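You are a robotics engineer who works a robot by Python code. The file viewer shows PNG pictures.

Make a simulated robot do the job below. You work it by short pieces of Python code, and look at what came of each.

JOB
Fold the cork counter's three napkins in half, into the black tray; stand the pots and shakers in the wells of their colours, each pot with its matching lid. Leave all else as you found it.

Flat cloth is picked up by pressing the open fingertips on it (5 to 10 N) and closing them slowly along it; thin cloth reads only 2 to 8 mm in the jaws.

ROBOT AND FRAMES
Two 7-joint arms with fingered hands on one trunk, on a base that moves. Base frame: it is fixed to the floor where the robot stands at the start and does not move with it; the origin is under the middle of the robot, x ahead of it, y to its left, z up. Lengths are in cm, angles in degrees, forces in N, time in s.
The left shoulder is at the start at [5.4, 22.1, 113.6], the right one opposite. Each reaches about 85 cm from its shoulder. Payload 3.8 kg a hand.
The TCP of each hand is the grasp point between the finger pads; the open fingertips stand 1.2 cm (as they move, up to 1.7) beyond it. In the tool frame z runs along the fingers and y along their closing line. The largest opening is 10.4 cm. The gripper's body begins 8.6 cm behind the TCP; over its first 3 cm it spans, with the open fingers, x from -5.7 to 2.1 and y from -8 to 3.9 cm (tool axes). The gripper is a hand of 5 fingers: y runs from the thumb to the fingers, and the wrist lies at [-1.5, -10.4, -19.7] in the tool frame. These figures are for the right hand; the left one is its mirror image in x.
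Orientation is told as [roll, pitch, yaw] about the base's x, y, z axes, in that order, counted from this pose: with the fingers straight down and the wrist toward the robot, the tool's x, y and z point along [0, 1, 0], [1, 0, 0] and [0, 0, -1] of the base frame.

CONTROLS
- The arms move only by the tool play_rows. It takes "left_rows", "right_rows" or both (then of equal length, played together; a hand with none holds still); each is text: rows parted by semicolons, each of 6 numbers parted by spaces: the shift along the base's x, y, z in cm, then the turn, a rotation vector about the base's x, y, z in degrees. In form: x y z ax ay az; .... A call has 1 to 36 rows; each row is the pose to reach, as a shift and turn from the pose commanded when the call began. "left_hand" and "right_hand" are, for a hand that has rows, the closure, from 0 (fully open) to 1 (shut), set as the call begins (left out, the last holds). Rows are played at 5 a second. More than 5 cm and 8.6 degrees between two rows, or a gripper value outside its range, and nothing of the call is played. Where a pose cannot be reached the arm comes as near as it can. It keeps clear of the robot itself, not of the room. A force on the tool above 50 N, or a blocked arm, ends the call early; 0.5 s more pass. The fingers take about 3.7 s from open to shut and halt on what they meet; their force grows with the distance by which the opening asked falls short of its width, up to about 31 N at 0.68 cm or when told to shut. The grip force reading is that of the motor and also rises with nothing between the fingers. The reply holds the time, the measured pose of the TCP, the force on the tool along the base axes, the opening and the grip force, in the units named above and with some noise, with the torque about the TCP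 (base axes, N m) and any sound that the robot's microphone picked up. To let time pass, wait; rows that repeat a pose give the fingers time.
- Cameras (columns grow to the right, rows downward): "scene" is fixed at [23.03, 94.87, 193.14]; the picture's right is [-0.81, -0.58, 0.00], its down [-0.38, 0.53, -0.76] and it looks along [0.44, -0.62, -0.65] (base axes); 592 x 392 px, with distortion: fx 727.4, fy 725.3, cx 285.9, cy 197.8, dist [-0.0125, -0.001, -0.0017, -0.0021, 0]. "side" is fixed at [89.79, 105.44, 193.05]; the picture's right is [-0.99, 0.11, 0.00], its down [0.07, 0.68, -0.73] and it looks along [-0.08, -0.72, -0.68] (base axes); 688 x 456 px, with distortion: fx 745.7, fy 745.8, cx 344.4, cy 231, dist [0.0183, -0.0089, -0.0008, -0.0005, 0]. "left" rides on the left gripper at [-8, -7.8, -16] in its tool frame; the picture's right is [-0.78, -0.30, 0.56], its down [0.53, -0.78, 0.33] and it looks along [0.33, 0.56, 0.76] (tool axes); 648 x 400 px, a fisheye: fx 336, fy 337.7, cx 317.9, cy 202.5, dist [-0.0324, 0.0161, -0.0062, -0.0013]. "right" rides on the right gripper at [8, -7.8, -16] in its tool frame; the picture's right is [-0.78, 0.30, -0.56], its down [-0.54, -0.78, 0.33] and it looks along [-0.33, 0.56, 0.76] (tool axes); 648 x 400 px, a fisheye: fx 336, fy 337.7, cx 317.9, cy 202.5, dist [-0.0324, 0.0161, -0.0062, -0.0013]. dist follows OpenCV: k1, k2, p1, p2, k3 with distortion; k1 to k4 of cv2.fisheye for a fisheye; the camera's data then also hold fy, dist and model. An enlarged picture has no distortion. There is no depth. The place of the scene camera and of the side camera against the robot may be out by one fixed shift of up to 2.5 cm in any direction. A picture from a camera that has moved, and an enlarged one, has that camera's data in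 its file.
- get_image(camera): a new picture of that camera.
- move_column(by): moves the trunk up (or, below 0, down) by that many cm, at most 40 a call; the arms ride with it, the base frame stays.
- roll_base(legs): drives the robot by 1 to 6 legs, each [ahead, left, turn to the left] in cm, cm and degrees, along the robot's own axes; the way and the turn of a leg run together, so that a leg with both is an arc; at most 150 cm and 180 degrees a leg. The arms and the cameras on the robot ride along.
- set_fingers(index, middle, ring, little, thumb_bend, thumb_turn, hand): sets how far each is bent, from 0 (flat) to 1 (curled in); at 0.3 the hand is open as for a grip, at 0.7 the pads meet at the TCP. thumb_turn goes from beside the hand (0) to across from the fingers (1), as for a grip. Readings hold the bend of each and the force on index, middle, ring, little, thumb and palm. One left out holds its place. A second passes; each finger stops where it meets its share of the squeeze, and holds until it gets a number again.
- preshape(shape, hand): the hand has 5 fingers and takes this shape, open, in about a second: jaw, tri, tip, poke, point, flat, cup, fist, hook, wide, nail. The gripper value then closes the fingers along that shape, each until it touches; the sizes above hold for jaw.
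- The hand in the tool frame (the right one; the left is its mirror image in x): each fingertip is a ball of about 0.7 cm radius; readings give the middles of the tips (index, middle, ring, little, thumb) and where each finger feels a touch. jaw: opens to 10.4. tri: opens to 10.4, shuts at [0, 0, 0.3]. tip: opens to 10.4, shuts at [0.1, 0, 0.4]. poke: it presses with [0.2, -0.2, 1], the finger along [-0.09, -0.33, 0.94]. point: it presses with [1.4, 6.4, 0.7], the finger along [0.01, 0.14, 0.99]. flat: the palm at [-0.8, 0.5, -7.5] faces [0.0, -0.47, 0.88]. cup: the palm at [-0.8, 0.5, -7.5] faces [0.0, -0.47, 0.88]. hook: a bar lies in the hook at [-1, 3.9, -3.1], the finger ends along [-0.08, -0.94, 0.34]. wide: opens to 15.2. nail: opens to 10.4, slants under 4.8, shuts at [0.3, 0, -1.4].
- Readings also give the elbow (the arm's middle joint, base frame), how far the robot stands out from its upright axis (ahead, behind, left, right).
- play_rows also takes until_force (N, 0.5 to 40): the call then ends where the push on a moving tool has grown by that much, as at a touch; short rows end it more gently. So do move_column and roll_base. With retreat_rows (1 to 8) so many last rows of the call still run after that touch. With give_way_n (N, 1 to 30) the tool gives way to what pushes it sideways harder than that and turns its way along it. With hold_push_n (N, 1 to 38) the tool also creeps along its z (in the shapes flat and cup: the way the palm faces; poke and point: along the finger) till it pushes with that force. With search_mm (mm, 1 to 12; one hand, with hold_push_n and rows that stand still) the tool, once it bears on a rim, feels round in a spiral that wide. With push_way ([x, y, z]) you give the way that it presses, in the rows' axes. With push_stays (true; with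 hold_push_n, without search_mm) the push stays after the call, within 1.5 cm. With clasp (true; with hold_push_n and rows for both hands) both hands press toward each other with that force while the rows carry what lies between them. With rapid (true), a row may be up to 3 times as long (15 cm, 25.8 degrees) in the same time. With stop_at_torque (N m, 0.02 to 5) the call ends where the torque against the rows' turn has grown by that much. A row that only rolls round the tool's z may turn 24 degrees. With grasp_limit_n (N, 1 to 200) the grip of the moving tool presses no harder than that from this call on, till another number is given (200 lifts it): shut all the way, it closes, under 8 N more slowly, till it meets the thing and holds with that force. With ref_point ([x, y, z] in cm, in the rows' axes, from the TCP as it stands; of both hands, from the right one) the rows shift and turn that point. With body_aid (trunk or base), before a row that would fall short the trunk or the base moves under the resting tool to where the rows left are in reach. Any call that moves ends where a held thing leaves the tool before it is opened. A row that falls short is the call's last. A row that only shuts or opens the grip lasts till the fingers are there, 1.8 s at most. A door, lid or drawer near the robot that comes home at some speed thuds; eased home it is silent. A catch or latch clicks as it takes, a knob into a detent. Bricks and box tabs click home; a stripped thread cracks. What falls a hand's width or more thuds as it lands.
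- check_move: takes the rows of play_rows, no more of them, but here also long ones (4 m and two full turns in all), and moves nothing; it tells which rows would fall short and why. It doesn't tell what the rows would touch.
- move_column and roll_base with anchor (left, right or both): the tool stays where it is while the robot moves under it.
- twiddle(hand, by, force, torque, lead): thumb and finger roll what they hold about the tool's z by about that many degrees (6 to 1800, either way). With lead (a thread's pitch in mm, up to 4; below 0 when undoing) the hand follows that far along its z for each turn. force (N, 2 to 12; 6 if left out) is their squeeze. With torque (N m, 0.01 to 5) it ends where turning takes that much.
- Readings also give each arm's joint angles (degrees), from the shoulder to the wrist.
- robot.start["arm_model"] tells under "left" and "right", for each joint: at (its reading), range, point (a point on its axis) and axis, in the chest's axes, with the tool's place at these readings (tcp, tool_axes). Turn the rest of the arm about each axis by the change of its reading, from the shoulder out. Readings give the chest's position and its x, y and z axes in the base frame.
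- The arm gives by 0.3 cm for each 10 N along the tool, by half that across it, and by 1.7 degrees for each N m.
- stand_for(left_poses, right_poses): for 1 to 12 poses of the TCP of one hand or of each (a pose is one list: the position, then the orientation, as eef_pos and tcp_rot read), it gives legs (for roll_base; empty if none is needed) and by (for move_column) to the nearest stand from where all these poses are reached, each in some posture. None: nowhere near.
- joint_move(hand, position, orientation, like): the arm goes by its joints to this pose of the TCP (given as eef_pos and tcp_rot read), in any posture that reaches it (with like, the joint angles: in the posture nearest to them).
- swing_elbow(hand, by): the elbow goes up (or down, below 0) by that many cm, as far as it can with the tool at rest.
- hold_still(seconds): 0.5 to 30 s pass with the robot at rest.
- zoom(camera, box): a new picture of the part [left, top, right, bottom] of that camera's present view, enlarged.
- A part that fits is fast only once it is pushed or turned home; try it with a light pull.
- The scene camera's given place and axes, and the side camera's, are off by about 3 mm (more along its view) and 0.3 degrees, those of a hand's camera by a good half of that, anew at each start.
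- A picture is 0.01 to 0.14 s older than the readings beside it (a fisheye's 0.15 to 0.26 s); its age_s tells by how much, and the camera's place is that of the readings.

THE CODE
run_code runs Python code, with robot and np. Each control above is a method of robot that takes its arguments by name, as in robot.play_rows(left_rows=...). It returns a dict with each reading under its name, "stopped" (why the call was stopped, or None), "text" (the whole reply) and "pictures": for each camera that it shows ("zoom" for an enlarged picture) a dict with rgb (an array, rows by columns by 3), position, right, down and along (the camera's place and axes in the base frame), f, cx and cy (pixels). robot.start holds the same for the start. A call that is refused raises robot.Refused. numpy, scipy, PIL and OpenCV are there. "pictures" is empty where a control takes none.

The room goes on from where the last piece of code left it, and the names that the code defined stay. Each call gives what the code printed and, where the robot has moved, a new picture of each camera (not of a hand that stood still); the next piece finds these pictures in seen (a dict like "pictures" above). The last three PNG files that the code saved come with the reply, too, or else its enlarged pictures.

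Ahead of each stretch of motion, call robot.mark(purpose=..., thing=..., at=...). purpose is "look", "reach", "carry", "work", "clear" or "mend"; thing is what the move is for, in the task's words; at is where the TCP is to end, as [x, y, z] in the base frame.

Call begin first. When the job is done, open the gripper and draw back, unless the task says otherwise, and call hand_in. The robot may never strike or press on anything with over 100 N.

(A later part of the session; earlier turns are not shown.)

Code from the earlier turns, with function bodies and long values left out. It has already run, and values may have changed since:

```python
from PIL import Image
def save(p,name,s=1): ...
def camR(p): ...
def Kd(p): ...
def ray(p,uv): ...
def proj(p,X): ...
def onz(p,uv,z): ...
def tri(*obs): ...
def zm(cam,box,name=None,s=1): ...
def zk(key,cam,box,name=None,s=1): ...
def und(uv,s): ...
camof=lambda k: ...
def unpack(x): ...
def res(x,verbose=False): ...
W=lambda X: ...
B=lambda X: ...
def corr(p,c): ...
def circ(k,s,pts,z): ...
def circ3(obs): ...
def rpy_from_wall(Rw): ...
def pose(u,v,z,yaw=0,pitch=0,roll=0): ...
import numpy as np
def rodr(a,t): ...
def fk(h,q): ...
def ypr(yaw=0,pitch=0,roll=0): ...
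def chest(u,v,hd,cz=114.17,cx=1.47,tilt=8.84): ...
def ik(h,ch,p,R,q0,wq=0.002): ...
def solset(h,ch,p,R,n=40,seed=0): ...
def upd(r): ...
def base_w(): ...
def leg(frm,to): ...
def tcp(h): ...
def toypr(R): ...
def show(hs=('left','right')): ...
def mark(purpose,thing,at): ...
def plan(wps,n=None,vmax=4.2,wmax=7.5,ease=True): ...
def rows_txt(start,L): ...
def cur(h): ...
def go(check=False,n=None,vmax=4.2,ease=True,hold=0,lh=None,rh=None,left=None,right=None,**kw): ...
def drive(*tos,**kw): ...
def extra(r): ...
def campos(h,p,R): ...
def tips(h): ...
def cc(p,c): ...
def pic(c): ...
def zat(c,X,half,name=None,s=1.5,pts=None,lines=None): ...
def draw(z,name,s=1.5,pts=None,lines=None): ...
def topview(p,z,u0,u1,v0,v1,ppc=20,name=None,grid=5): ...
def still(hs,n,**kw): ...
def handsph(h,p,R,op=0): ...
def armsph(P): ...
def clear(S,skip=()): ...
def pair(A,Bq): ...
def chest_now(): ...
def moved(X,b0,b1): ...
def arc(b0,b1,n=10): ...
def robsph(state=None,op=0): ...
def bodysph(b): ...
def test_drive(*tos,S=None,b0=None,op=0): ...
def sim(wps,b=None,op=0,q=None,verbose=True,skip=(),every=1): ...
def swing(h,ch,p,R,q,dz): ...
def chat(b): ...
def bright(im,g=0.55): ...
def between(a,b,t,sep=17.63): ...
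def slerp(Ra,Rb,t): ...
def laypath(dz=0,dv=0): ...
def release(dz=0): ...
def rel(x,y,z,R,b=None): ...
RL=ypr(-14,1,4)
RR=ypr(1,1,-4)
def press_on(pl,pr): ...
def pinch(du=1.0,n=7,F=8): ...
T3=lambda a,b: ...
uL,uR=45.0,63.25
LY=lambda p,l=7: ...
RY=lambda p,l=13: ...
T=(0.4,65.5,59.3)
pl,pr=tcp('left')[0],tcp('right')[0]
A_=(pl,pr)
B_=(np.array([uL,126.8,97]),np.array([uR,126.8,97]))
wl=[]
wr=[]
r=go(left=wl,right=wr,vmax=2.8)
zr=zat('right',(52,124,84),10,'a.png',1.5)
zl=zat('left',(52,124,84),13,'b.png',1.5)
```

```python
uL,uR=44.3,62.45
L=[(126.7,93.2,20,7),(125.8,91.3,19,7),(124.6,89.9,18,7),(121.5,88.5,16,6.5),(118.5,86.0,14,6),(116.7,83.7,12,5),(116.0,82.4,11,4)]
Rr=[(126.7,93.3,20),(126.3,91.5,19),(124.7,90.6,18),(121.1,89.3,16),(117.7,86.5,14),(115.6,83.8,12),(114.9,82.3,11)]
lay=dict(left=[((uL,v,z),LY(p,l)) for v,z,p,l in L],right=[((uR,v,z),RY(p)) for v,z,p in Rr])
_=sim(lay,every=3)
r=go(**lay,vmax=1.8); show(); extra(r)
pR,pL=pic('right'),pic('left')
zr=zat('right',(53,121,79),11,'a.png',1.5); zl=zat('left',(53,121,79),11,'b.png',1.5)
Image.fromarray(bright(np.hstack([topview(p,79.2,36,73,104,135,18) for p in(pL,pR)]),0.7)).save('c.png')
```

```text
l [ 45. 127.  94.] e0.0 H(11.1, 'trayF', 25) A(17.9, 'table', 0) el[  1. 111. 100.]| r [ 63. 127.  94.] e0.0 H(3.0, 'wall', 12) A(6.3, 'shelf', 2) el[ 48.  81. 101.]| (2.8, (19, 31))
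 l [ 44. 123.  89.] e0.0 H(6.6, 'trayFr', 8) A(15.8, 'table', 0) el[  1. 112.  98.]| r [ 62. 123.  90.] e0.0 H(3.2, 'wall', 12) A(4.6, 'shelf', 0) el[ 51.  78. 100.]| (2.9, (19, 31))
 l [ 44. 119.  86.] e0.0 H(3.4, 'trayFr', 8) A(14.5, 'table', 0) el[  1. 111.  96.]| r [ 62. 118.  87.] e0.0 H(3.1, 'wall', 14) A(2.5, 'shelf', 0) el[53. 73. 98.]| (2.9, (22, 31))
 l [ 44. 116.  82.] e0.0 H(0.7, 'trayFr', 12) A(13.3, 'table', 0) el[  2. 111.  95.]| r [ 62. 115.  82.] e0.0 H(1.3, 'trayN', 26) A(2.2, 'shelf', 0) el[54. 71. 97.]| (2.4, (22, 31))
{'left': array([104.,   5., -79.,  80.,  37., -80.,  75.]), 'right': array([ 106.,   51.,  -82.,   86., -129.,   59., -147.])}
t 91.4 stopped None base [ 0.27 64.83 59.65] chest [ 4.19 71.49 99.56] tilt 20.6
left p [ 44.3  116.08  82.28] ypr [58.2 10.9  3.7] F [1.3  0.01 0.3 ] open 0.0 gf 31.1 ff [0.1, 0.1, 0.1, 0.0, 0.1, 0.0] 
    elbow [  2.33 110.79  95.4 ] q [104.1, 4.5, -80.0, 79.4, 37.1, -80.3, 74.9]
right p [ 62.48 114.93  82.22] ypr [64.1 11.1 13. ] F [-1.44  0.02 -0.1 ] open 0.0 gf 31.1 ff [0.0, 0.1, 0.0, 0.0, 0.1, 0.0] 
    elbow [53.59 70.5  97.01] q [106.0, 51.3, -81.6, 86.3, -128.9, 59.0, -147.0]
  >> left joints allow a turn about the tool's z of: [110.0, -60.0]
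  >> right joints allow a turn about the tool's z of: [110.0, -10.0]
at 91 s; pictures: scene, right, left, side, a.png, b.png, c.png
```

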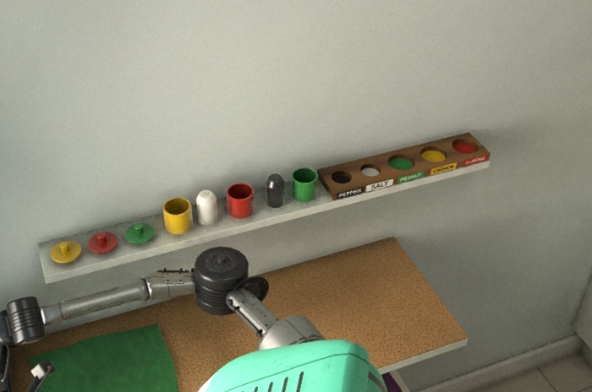

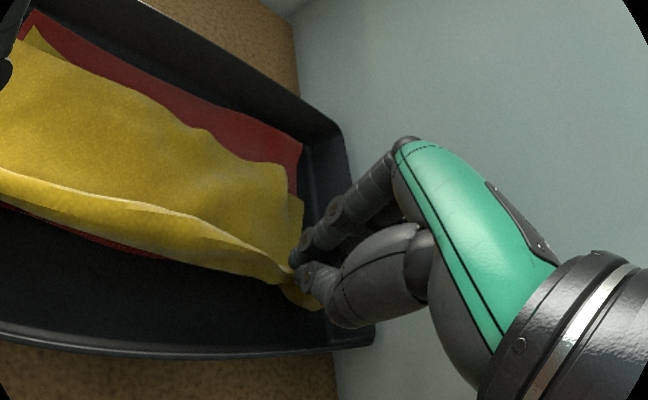

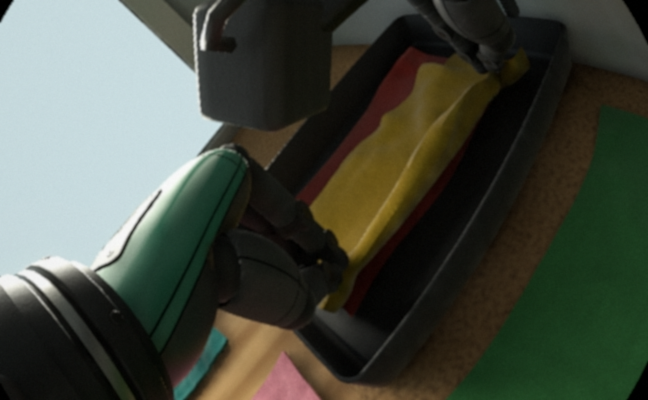

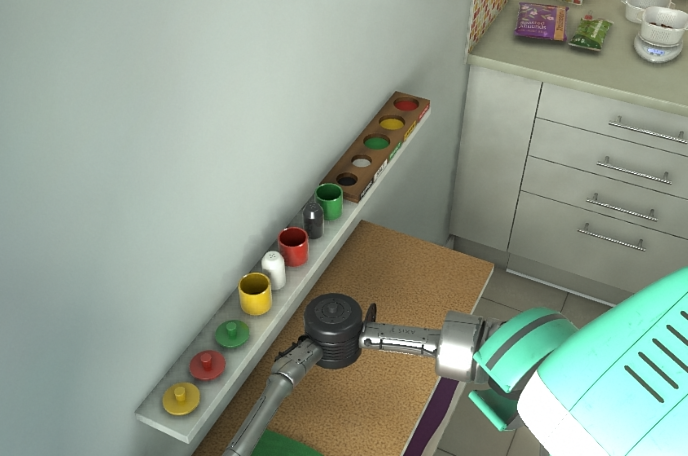

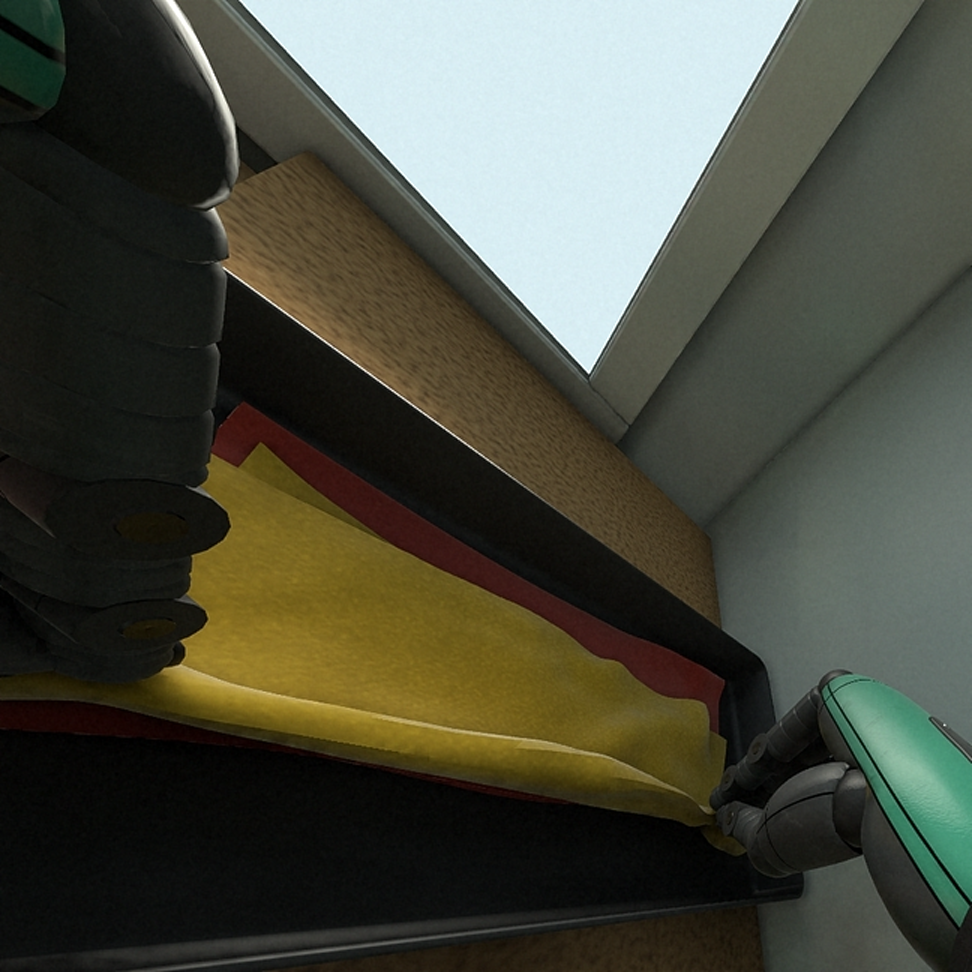

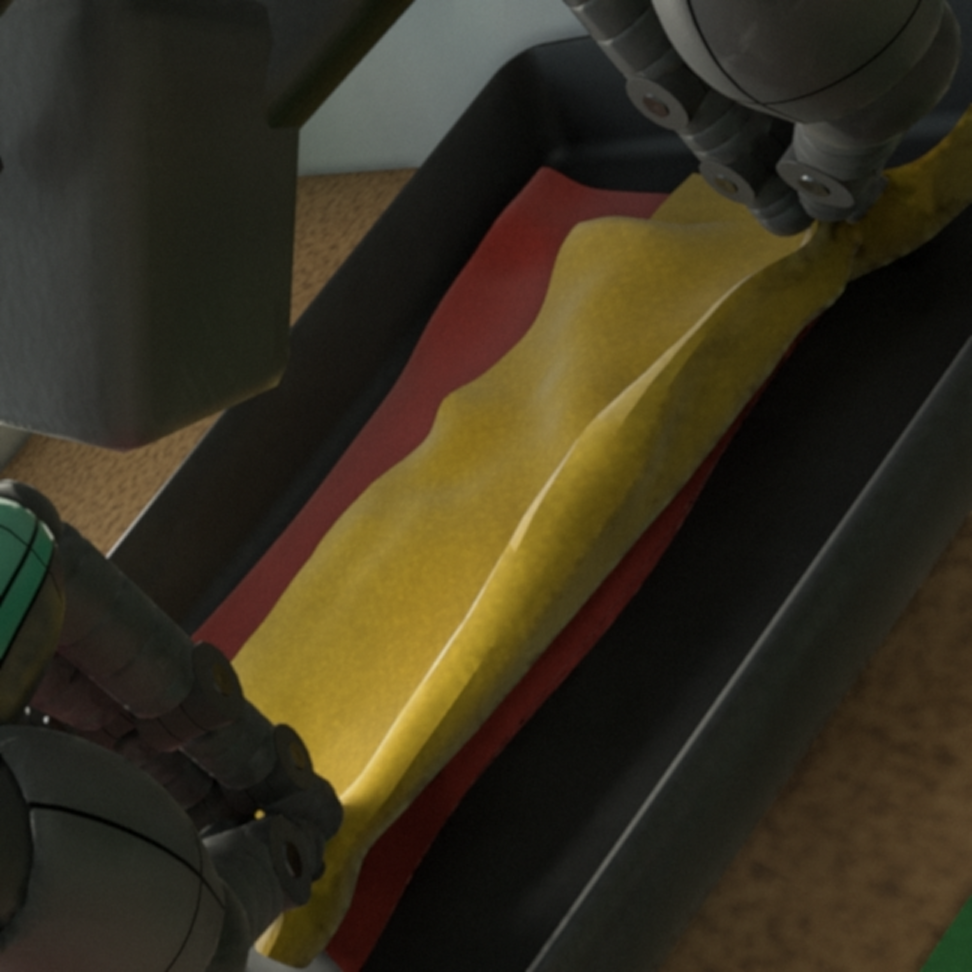

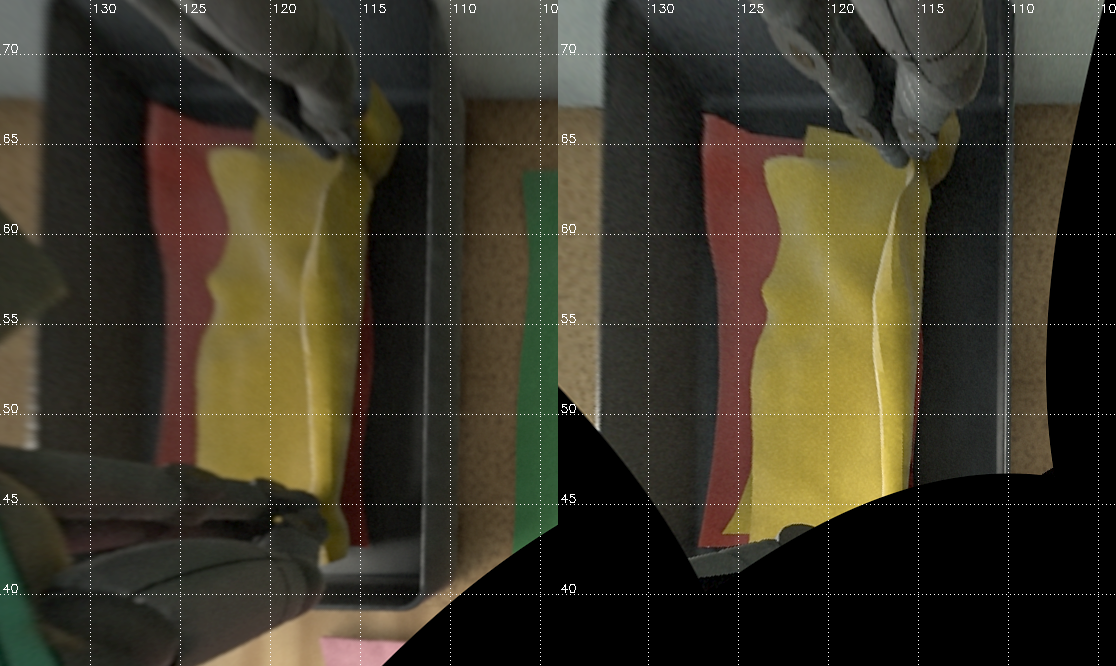

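```python
adj=dict(left=[((uL,117.8,81.9),LY(32,3))],right=[((uR,117.2,81.9),RY(32,12))])
_=sim(adj,every=1)
_=go(check=True,**adj)
```

```text
l [ 44. 116.  82.] e0.0 H(0.6, 'trayFr', 12) A(13.3, 'table', 0) el[  2. 111.  95.]| r [ 62. 115.  82.] e0.0 H(1.4, 'trayN', 26) A(2.2, 'shelf', 0) el[54. 70. 97.]| (2.6, (22, 31))
 l [ 44. 117.  82.] e0.0 H(0.5, 'trayFr', 12) A(13.0, 'table', 0) el[  2. 111.  95.]| r [ 62. 116.  82.] e0.0 H(1.7, 'trayN', 26) A(2.3, 'shelf', 0) el[54. 69. 96.]| (2.8, (22, 31))
 l [ 44. 117.  82.] e0.0 H(0.4, 'trayFr', 12) A(12.6, 'table', 0) el[  1. 111.  95.]| r [ 62. 116.  82.] e0.0 H(1.4, 'trayN', 27) A(2.6, 'shelf', 0) el[54. 68. 95.]| (3.0, (22, 31))
 l [ 44. 118.  82.] e0.0 H(0.4, 'trayFr', 12) A(12.2, 'table', 0) el[  1. 112.  94.]| r [ 62. 117.  82.] e0.0 H(1.1, 'trayN', 27) A(3.0, 'shelf', 0) el[54. 68. 95.]| (3.3, (19, 31))
 l [ 44. 118.  82.] e0.0 H(0.3, 'trayFr', 12) A(12.1, 'table', 0) el[  1. 112.  94.]| r [ 62. 117.  82.] e0.0 H(1.1, 'trayN', 27) A(3.3, 'shelf', 0) el[54. 67. 94.]| (3.4, (19, 31))
{'left': array([102.,   8., -90.,  89.,  13., -78.,  90.]), 'right': array([  97.,   57.,  -80.,   94., -157.,   41., -126.])}
5 rows; every row is in reach
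left fingertips at the last pose, as now bent (base frame): [[101.4, 74.6, 81.6], [100.1, 75.7, 81.4], [99.8, 77.5, 81.6], [98.7, 78.8, 82.7], [100.6, 74.9, 81.6]]
right fingertips at the last pose, as now bent (base frame): [[115.7, 65.2, 81.4], [116.5, 63.8, 81.7], [117.3, 62.5, 82.3], [117.6, 61.2, 83.9], [115.5, 64.3, 81.4]]
at 91 s; pictures: scene, side
```

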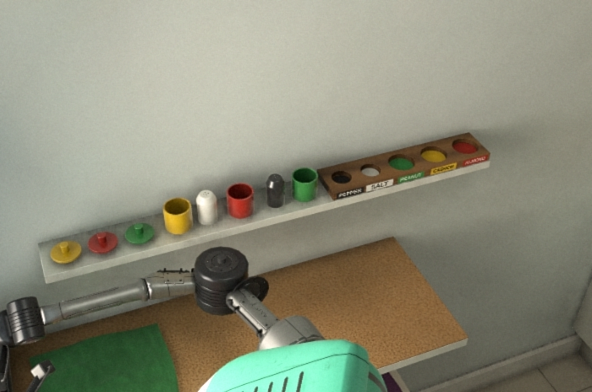

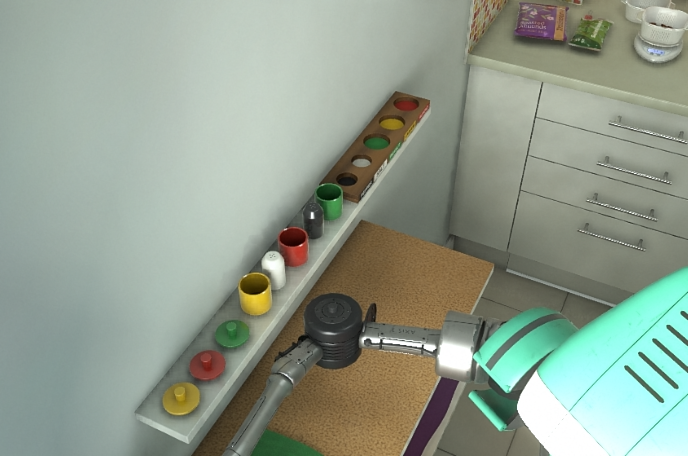

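```python
adj=dict(left=[((uL+0.2,117.4,81.8),LY(32,3))],right=[((uR+0.1,116.8,81.8),RY(32,12))])
r=go(**adj,n=6); show(); extra(r)
pR,pL=pic('right'),pic('left')
zr=zat('right',(55,121,79),9,'a.png',1.5); zl=zat('left',(53,121,79),11,'b.png',1.5)
Image.fromarray(bright(np.hstack([topview(p,79.2,36,73,104,135,18) for p in(pL,pR)]),0.7)).save('c.png')
```

```text
t 93.1 stopped None base [ 0.27 64.83 59.65] chest [ 4.18 71.47 99.63] tilt 20.5
left p [ 44.5  117.48  81.67] ypr [57.8 31.9  3. ] F [ 0.8  -0.32  0.6 ] open 0.0 gf 30.4 ff [0.1, 0.0, 0.1, 0.0, 0.1, 0.0] 
    elbow [  0.83 111.45  94.01] q [102.2, 7.9, -90.0, 88.6, 13.0, -78.3, 90.1]
right p [ 62.57 116.76  81.77] ypr [63.9 31.8 12. ] F [-1.25 -0.09  0.2 ] open 0.0 gf 31.2 ff [0.0, 0.1, 0.1, 0.0, 0.1, 0.0] 
    elbow [53.99 66.92 94.31] q [96.0, 57.6, -79.6, 95.0, -156.8, 41.0, -126.5]
  >> left joints allow a turn about the tool's z of: [70.0, -70.0]
  >> right joints allow a turn about the tool's z of: [10.0, -20.0]
at 93 s; pictures: scene, right, left, side, a.png, b.png, c.png
```

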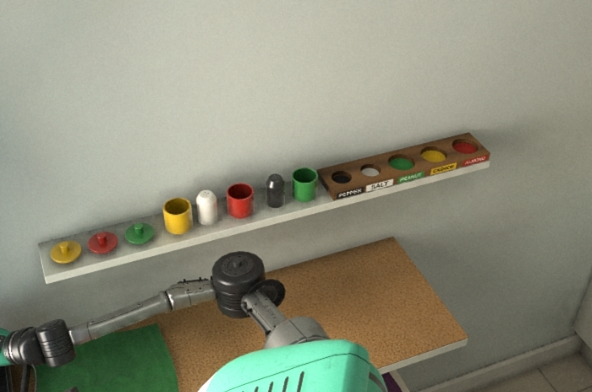

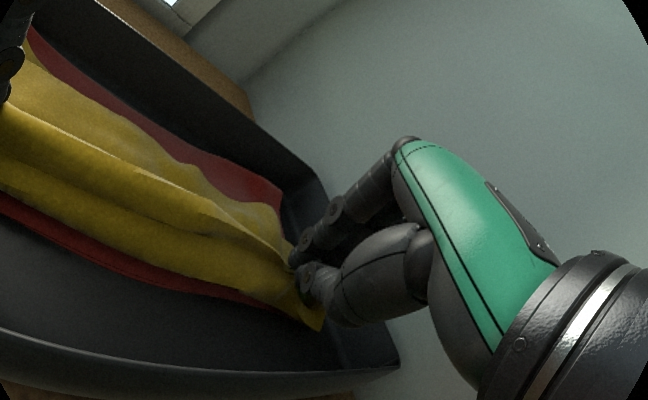

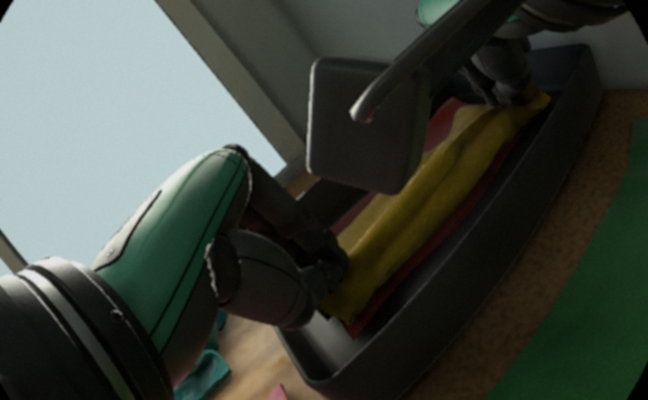

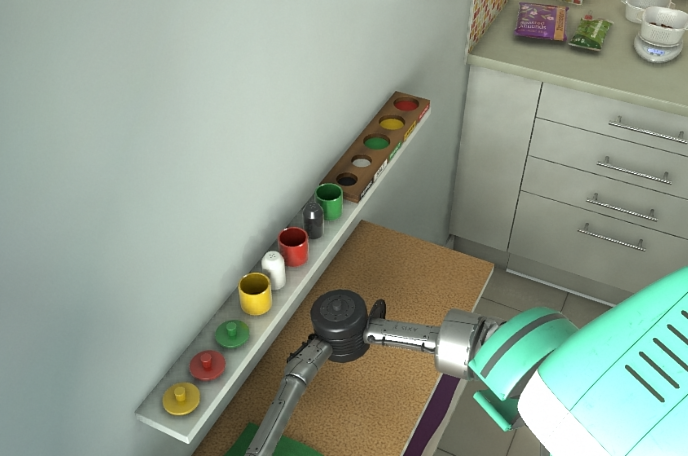

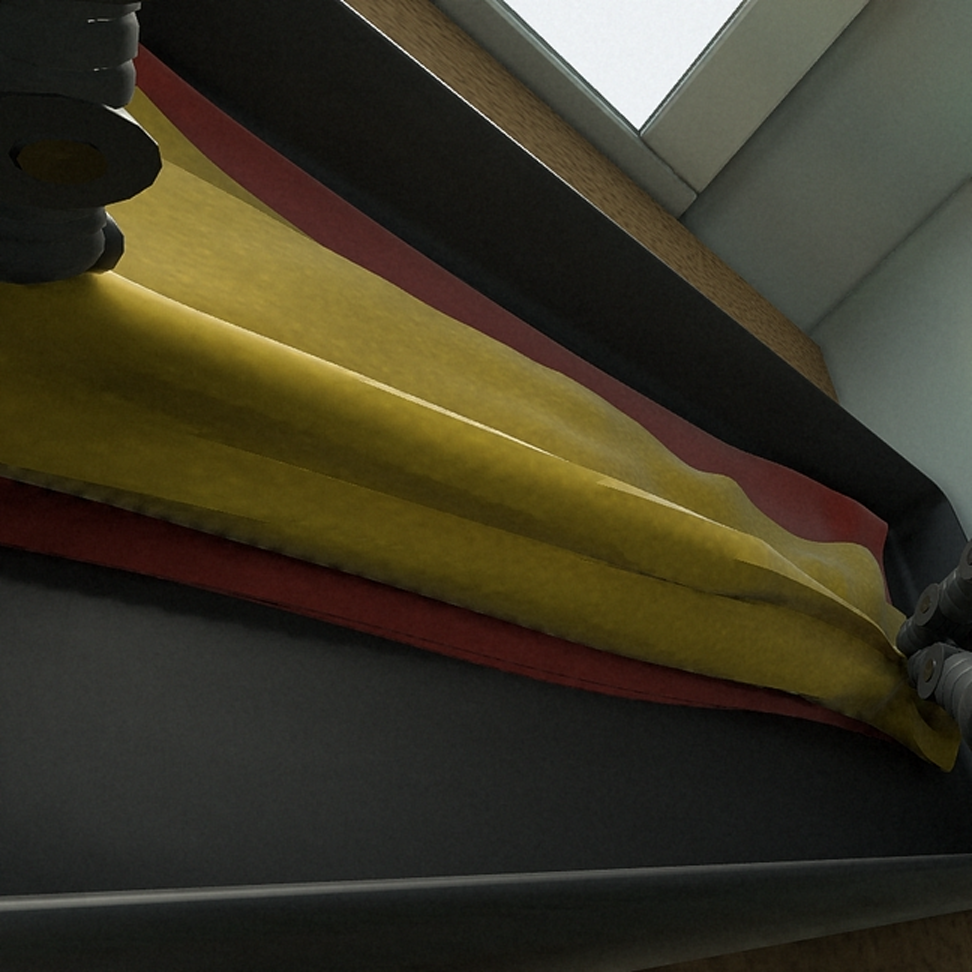

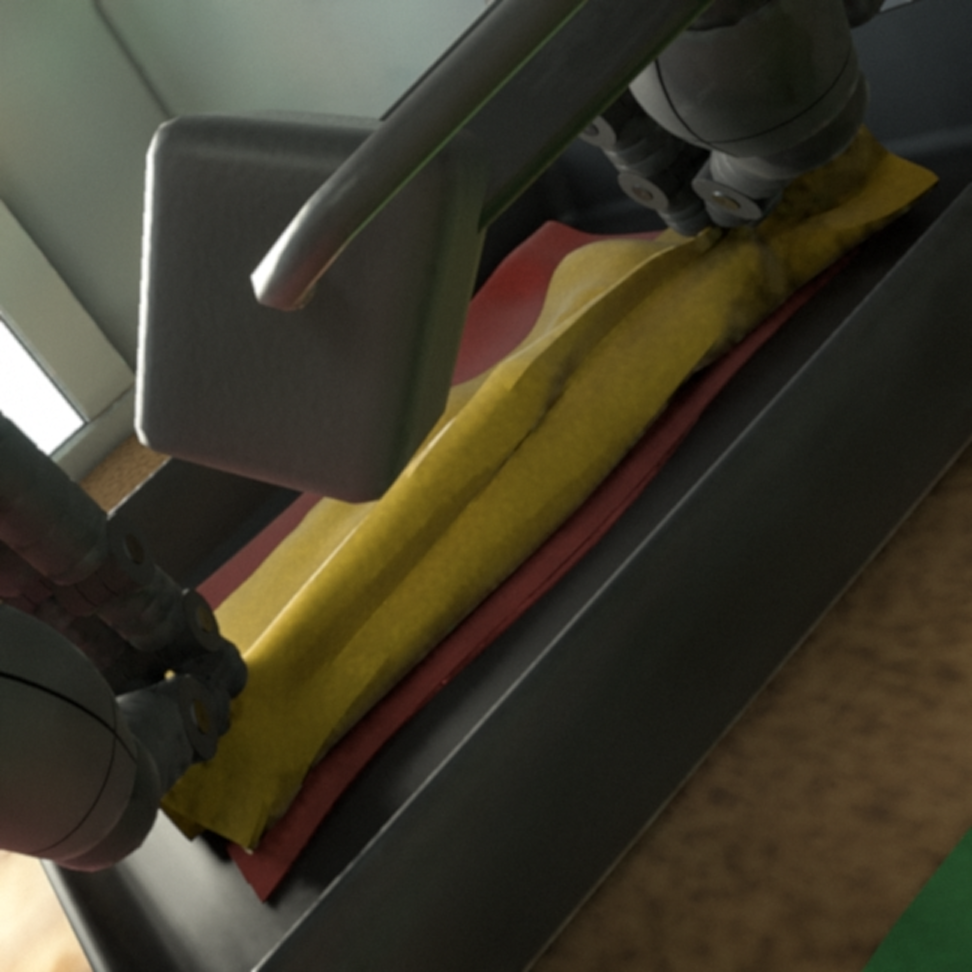

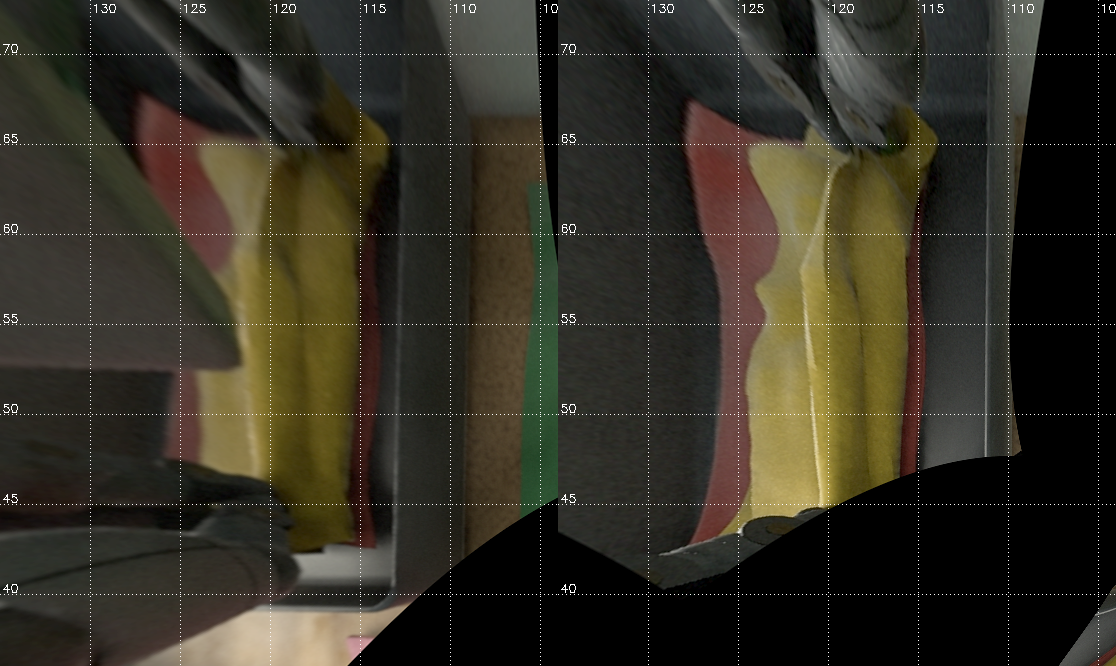

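```python
mark('mend','yellow napkin',(53.5,113.8,82))
adj=dict(left=[((44.5,115.6,82.3),LY(20,3)),((44.5,113.9,82.0),LY(8,3))],right=[((62.55,115.1,82.3),RY(20,12)),((62.55,113.5,82.0),RY(8,12))])
_=sim(adj,every=2)
print(clear(handsph('right',(62.55,113.5,82.0),RY(8,12),2.3)),clear(handsph('left',(44.5,113.9,82.0),LY(8,3),2.3)))
```

```text
l [ 44. 117.  82.] e0.0 H(0.3, 'trayFr', 12) A(12.3, 'table', 0) el[  1. 111.  94.]| r [ 63. 116.  82.] e0.0 H(0.9, 'trayN', 27) A(3.0, 'shelf', 0) el[54. 67. 95.]| (3.2, (19, 31))
 l [ 44. 116.  82.] e0.0 H(0.7, 'trayFr', 12) A(13.1, 'table', 0) el[  2. 111.  95.]| r [ 63. 115.  82.] e0.0 H(1.2, 'trayN', 26) A(2.2, 'shelf', 0) el[54. 68. 96.]| (2.5, (19, 31))
 l [ 44. 114.  82.] e0.0 H(0.5, 'trayFr', 12) A(13.5, 'table', 0) el[  3. 110.  95.]| r [ 63. 114.  82.] e0.0 H(0.5, 'trayN', 26) A(1.9, 'shelf', 0) el[54. 70. 97.]| (2.2, (19, 31))
 l [ 44. 114.  82.] e0.0 H(0.3, 'trayFr', 12) A(13.5, 'table', 0) el[  3. 110.  96.]| r [ 63. 114.  82.] e0.0 H(0.3, 'trayN', 26) A(2.0, 'shelf', 0) el[54. 70. 97.]| (2.2, (22, 31))
{'left': array([104.,   2., -80.,  79.,  39., -83.,  75.]), 'right': array([ 107.,   52.,  -82.,   87., -125.,   61., -148.])}
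(-0.1, 'trayN', 25) (0.1, 'trayN', 26)
at 93 s; pictures: none, as the robot has not moved
```

```python
adj=dict(left=[((44.5,115.6,82.4),LY(20,3)),((44.5,113.9,82.3),LY(9,3))],right=[((62.55,115.1,82.4),RY(20,12)),((62.55,113.5,82.3),RY(9,12))])
r=go(**adj,n=7); show(); extra(r)
pR,pL=pic('right'),pic('left')
zr=zat('right',(55,119,79),9,'a.png',1.5); zl=zat('left',(53,119,79),11,'b.png',1.5)
Image.fromarray(bright(np.hstack([topview(p,79.2,36,73,104,135,18) for p in(pL,pR)]),0.7)).save('c.png')
```

```text
t 95.2 stopped None base [ 0.27 64.83 59.65] chest [ 4.13 71.43 99.75] tilt 20.4
left p [ 44.46 113.97  82.19] ypr [57.8  9.   2.8] F [ 1.35 -0.44  0.2 ] open 0.0 gf 31.0 ff [0.0, 0.0, 0.0, 0.0, 0.0, 0.1] 
    elbow [  3.28 110.07  95.6 ] q [103.9, 2.4, -79.8, 79.2, 38.2, -82.8, 74.7]
right p [ 62.57 113.53  82.29] ypr [64.1  9.1 12.1] F [-1.22  0.05 -0.4 ] open 0.0 gf 30.8 ff [0.0, 0.0, 0.0, 0.1, 0.0, 0.1] 
    elbow [53.68 69.6  97.31] q [105.9, 52.9, -81.1, 87.3, -126.5, 60.4, -148.1]
  >> left joints allow a turn about the tool's z of: [110.0, -50.0]
  >> right joints allow a turn about the tool's z of: [110.0, -10.0]
at 95 s; pictures: scene, right, left, side, a.png, b.png, c.png
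```

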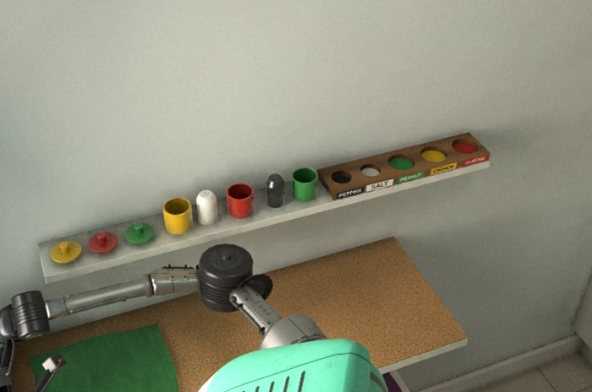

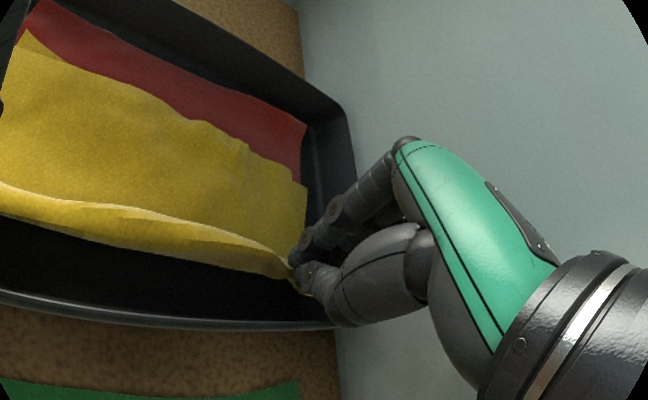

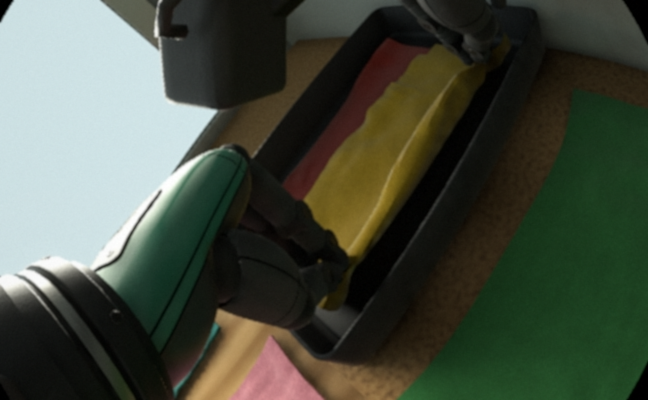

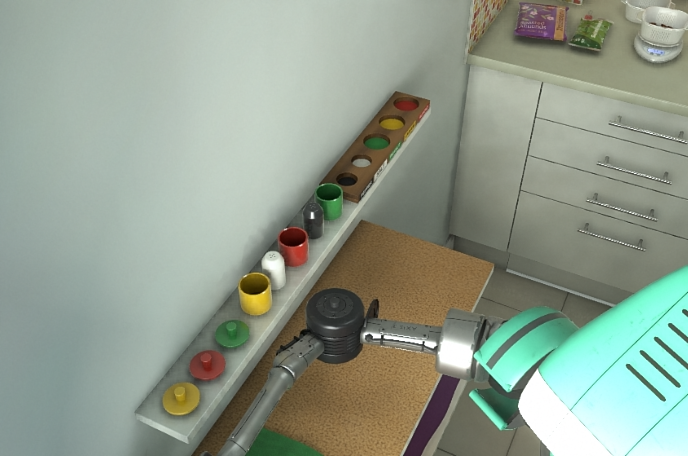

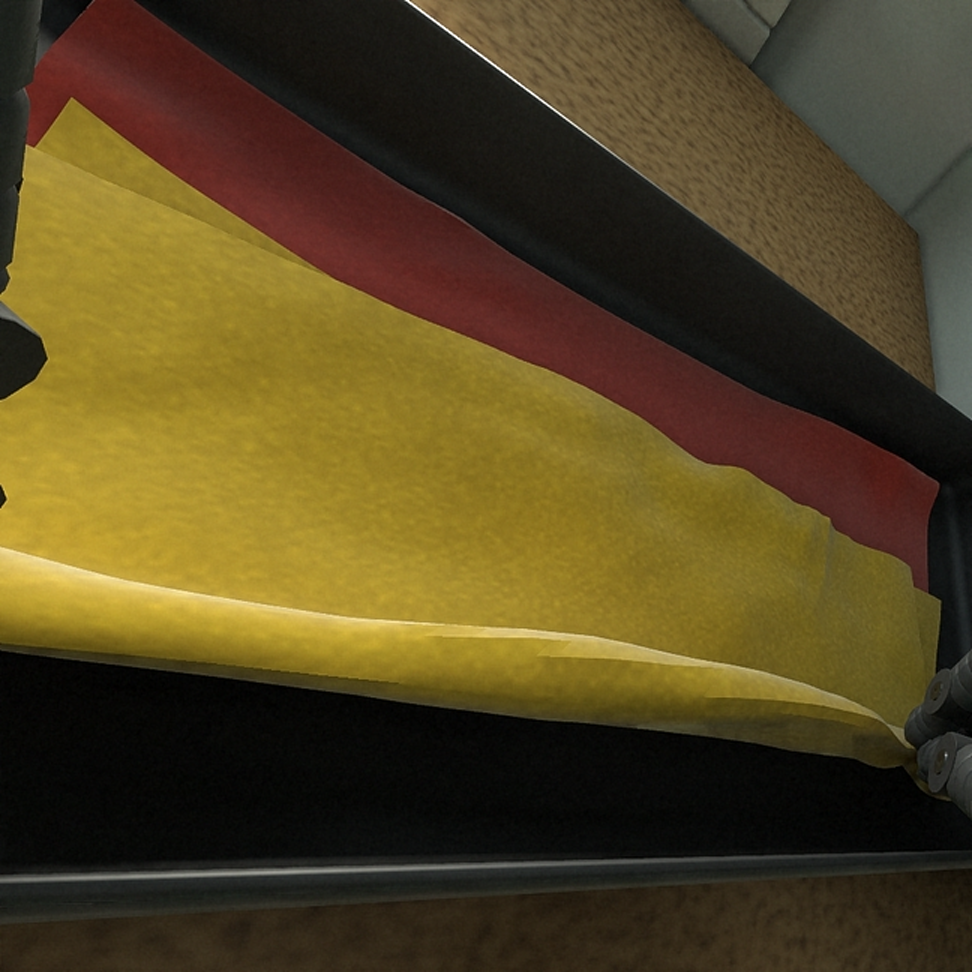

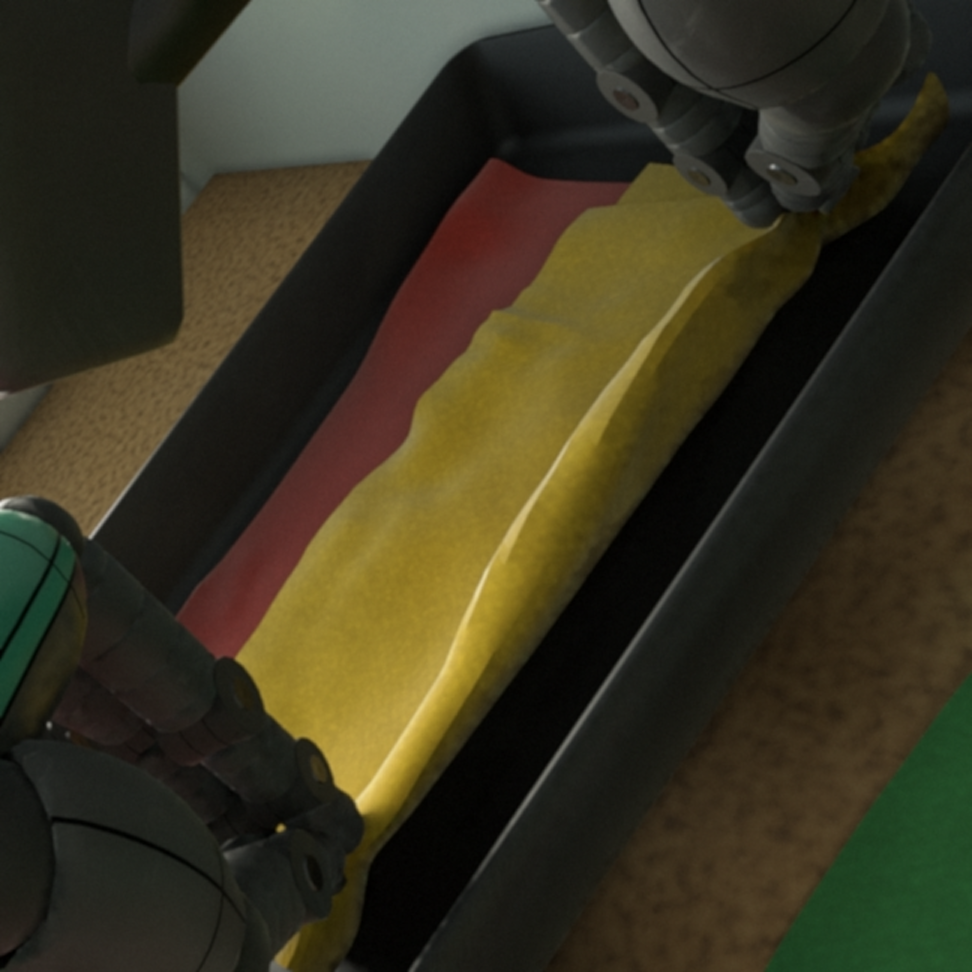

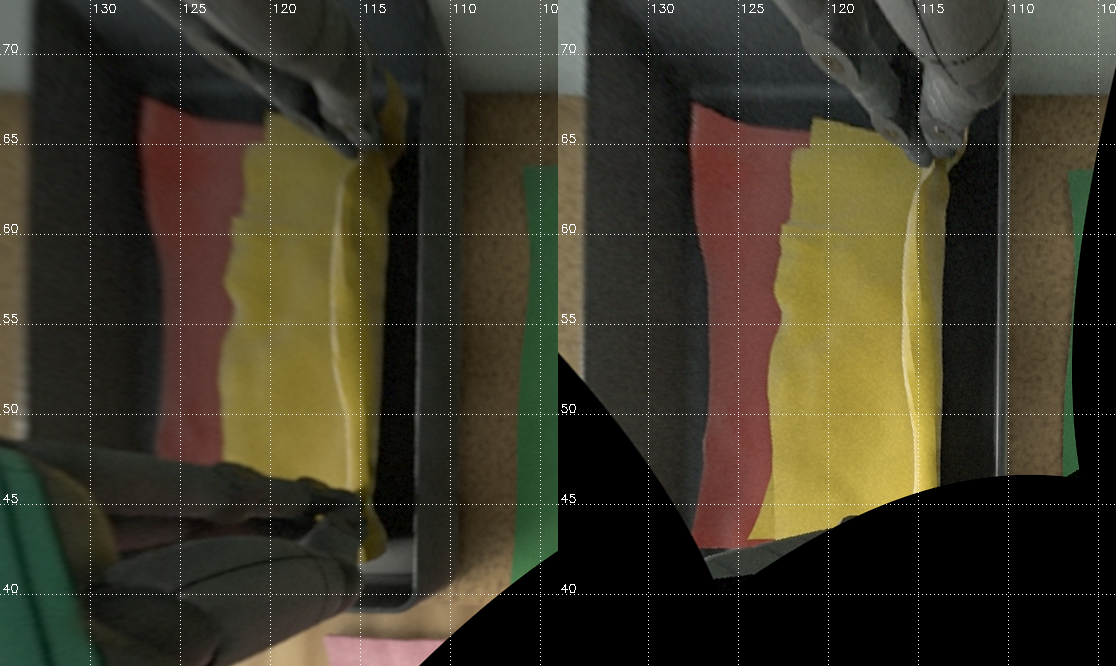

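```python
uL,uR=44.55,62.6
def two(path):
    return dict(left=[((uL,v+0.15,z),LY(p,l)) for v,z,p,l in path],right=[((uR,v,z),RY(p,12.5)) for v,z,p,l in path])
up=[(118,86.5,16,4),(123,91.3,23,6),(126.6,94.3,28,6),(127.3,94.8,28,6)]
down=[(127.3,92.3,28,6),(126.2,90.2,29,6),(123.3,87.2,30,5),(120.3,84.2,32,4),(117.6,81.3,33,3)]
_=sim(two(up+down),every=2)
_=go(check=True,**two(up+down),vmax=2.2)
```

```text
l [ 44. 115.  83.] e0.0 H(1.1, 'trayFr', 8) A(13.9, 'table', 0) el[  3. 110.  96.]| r [ 63. 114.  83.] e0.0 H(1.5, 'trayN', 26) A(2.0, 'shelf', 0) el[54. 70. 97.]| (2.3, (19, 31))
 l [ 45. 118.  86.] e0.0 H(3.5, 'trayFr', 8) A(14.9, 'table', 0) el[  2. 111.  97.]| r [ 63. 117.  86.] e0.0 H(2.9, 'wall', 14) A(2.3, 'shelf', 0) el[53. 72. 98.]| (2.2, (19, 31))
 l [ 45. 121.  89.] e0.0 H(6.5, 'trayFr', 8) A(15.9, 'table', 0) el[  1. 112.  98.]| r [ 63. 121.  89.] e0.0 H(3.1, 'wall', 12) A(3.0, 'shelf', 0) el[52. 74. 99.]| (2.5, (19, 31))
 l [ 45. 124.  92.] e0.0 H(9.6, 'trayFr', 25) A(16.8, 'table', 0) el[  0. 112.  99.]| r [ 63. 124.  92.] e0.0 H(3.1, 'wall', 12) A(3.9, 'shelf', 0) el[51. 77. 99.]| (2.9, (19, 31))
 l [ 45. 127.  95.] e0.0 H(11.4, 'trayF', 25) A(17.6, 'table', 0) el[  0. 112. 100.]| r [ 63. 127.  95.] e0.0 H(3.2, 'wall', 12) A(5.3, 'shelf', 1) el[ 50.  79. 100.]| (3.1, (19, 31))
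 l [ 45. 126.  90.] e0.0 H(7.3, 'trayF', 25) A(15.3, 'table', 0) el[ -0. 112.  97.]| r [ 63. 126.  90.] e0.0 H(3.2, 'wall', 12) A(4.5, 'shelf', 0) el[51. 77. 98.]| (3.2, (19, 31))
 l [ 45. 123.  87.] e0.0 H(4.3, 'trayFr', 8) A(13.7, 'table', 0) el[ -0. 112.  96.]| r [ 63. 123.  87.] e0.0 H(3.2, 'wall', 12) A(3.5, 'shelf', 0) el[53. 73. 96.]| (3.1, (19, 31))
 l [ 45. 120.  83.] e0.0 H(1.5, 'trayFr', 8) A(12.0, 'table', 0) el[  0. 112.  94.]| r [ 63. 120.  83.] e0.0 H(3.2, 'wall', 12) A(3.5, 'shelf', 0) el[54. 70. 95.]| (3.1, (19, 31))
 l [ 45. 118.  81.] e0.0 H(-0.3, 'trayFr', 12) A(11.0, 'table', 0) el[  1. 111.  93.]| r [ 63. 118.  81.] e0.0 H(1.0, 'trayN', 27) A(3.8, 'shelf', 0) el[54. 68. 94.]| (3.1, (19, 31))
{'left': array([100.,   8., -89.,  88.,  10., -78.,  90.]), 'right': array([  94.,   56.,  -79.,   93., -160.,   40., -125.])}
19 rows; every row is in reach
left fingertips at the last pose, as now bent (base frame): [[101.6, 74.5, 81.0], [100.3, 75.6, 80.8], [100.0, 77.3, 81.0], [98.8, 78.6, 82.1], [100.8, 74.8, 81.0]]
right fingertips at the last pose, as now bent (base frame): [[116.1, 65.5, 80.8], [117.0, 64.1, 81.0], [117.6, 62.7, 81.8], [117.9, 61.4, 83.3], [116.0, 64.6, 80.8]]
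at 95 s; pictures: scene, side
```

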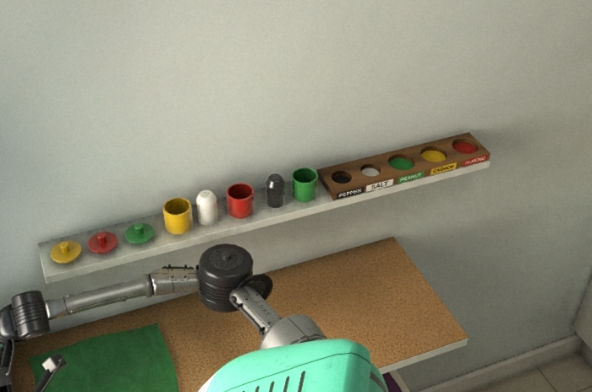

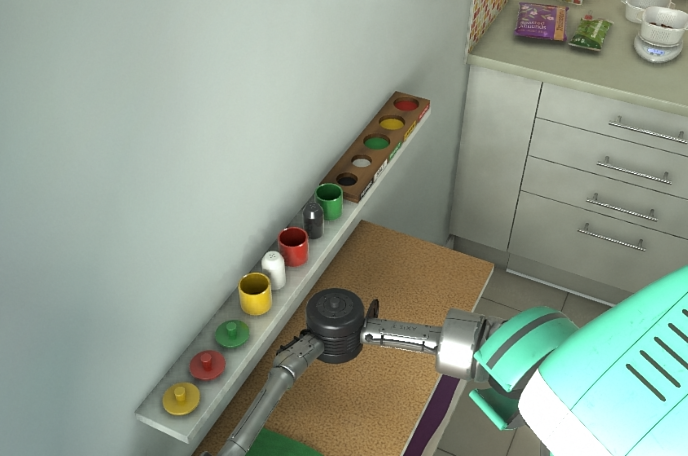

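```python
uL,uR=45.0,63.05
mark('mend','yellow napkin',(54,117.6,81.3))
r=go(**two([(118,86.7,16,4),(122.5,91.8,23,6),(126.2,94.5,28,6),(127.0,94.6,28,6)]),vmax=2.6); show(); extra(r)
zr=zat('right',(54,125,83),10,'a.png',1.5); zl=zat('left',(52,124,84),12,'b.png',1.5)
```

```text
t 97.8 stopped None base [ 0.27 64.83 59.65] chest [ 4.14 71.44 99.7 ] tilt 20.4
left p [ 44.99 127.2   94.51] ypr [58.  28.2  5.9] F [ 1.16 -0.32  0.2 ] open 0.0 gf 31.2 ff [0.0, 0.1, 0.0, 0.1, 0.0, 0.0] 
    elbow [  0.75 111.75  99.41] q [111.1, 8.2, -76.1, 71.3, 29.8, -68.6, 69.5]
right p [ 63.11 127.05  94.59] ypr [64.1 27.9 12.5] F [-0.87 -0.32 -0.1 ] open 0.0 gf 30.3 ff [0.1, 0.0, 0.0, 0.1, 0.0, 0.1] 
    elbow [ 49.86  79.05 100.4 ] q [113.7, 32.9, -79.2, 61.7, -131.8, 46.9, -152.2]
  >> left joints allow a turn about the tool's z of: [90.0, -50.0]
  >> right joints allow a turn about the tool's z of: [70.0, -10.0]
at 99 s; pictures: scene, right, left, side, a.png, b.png
```

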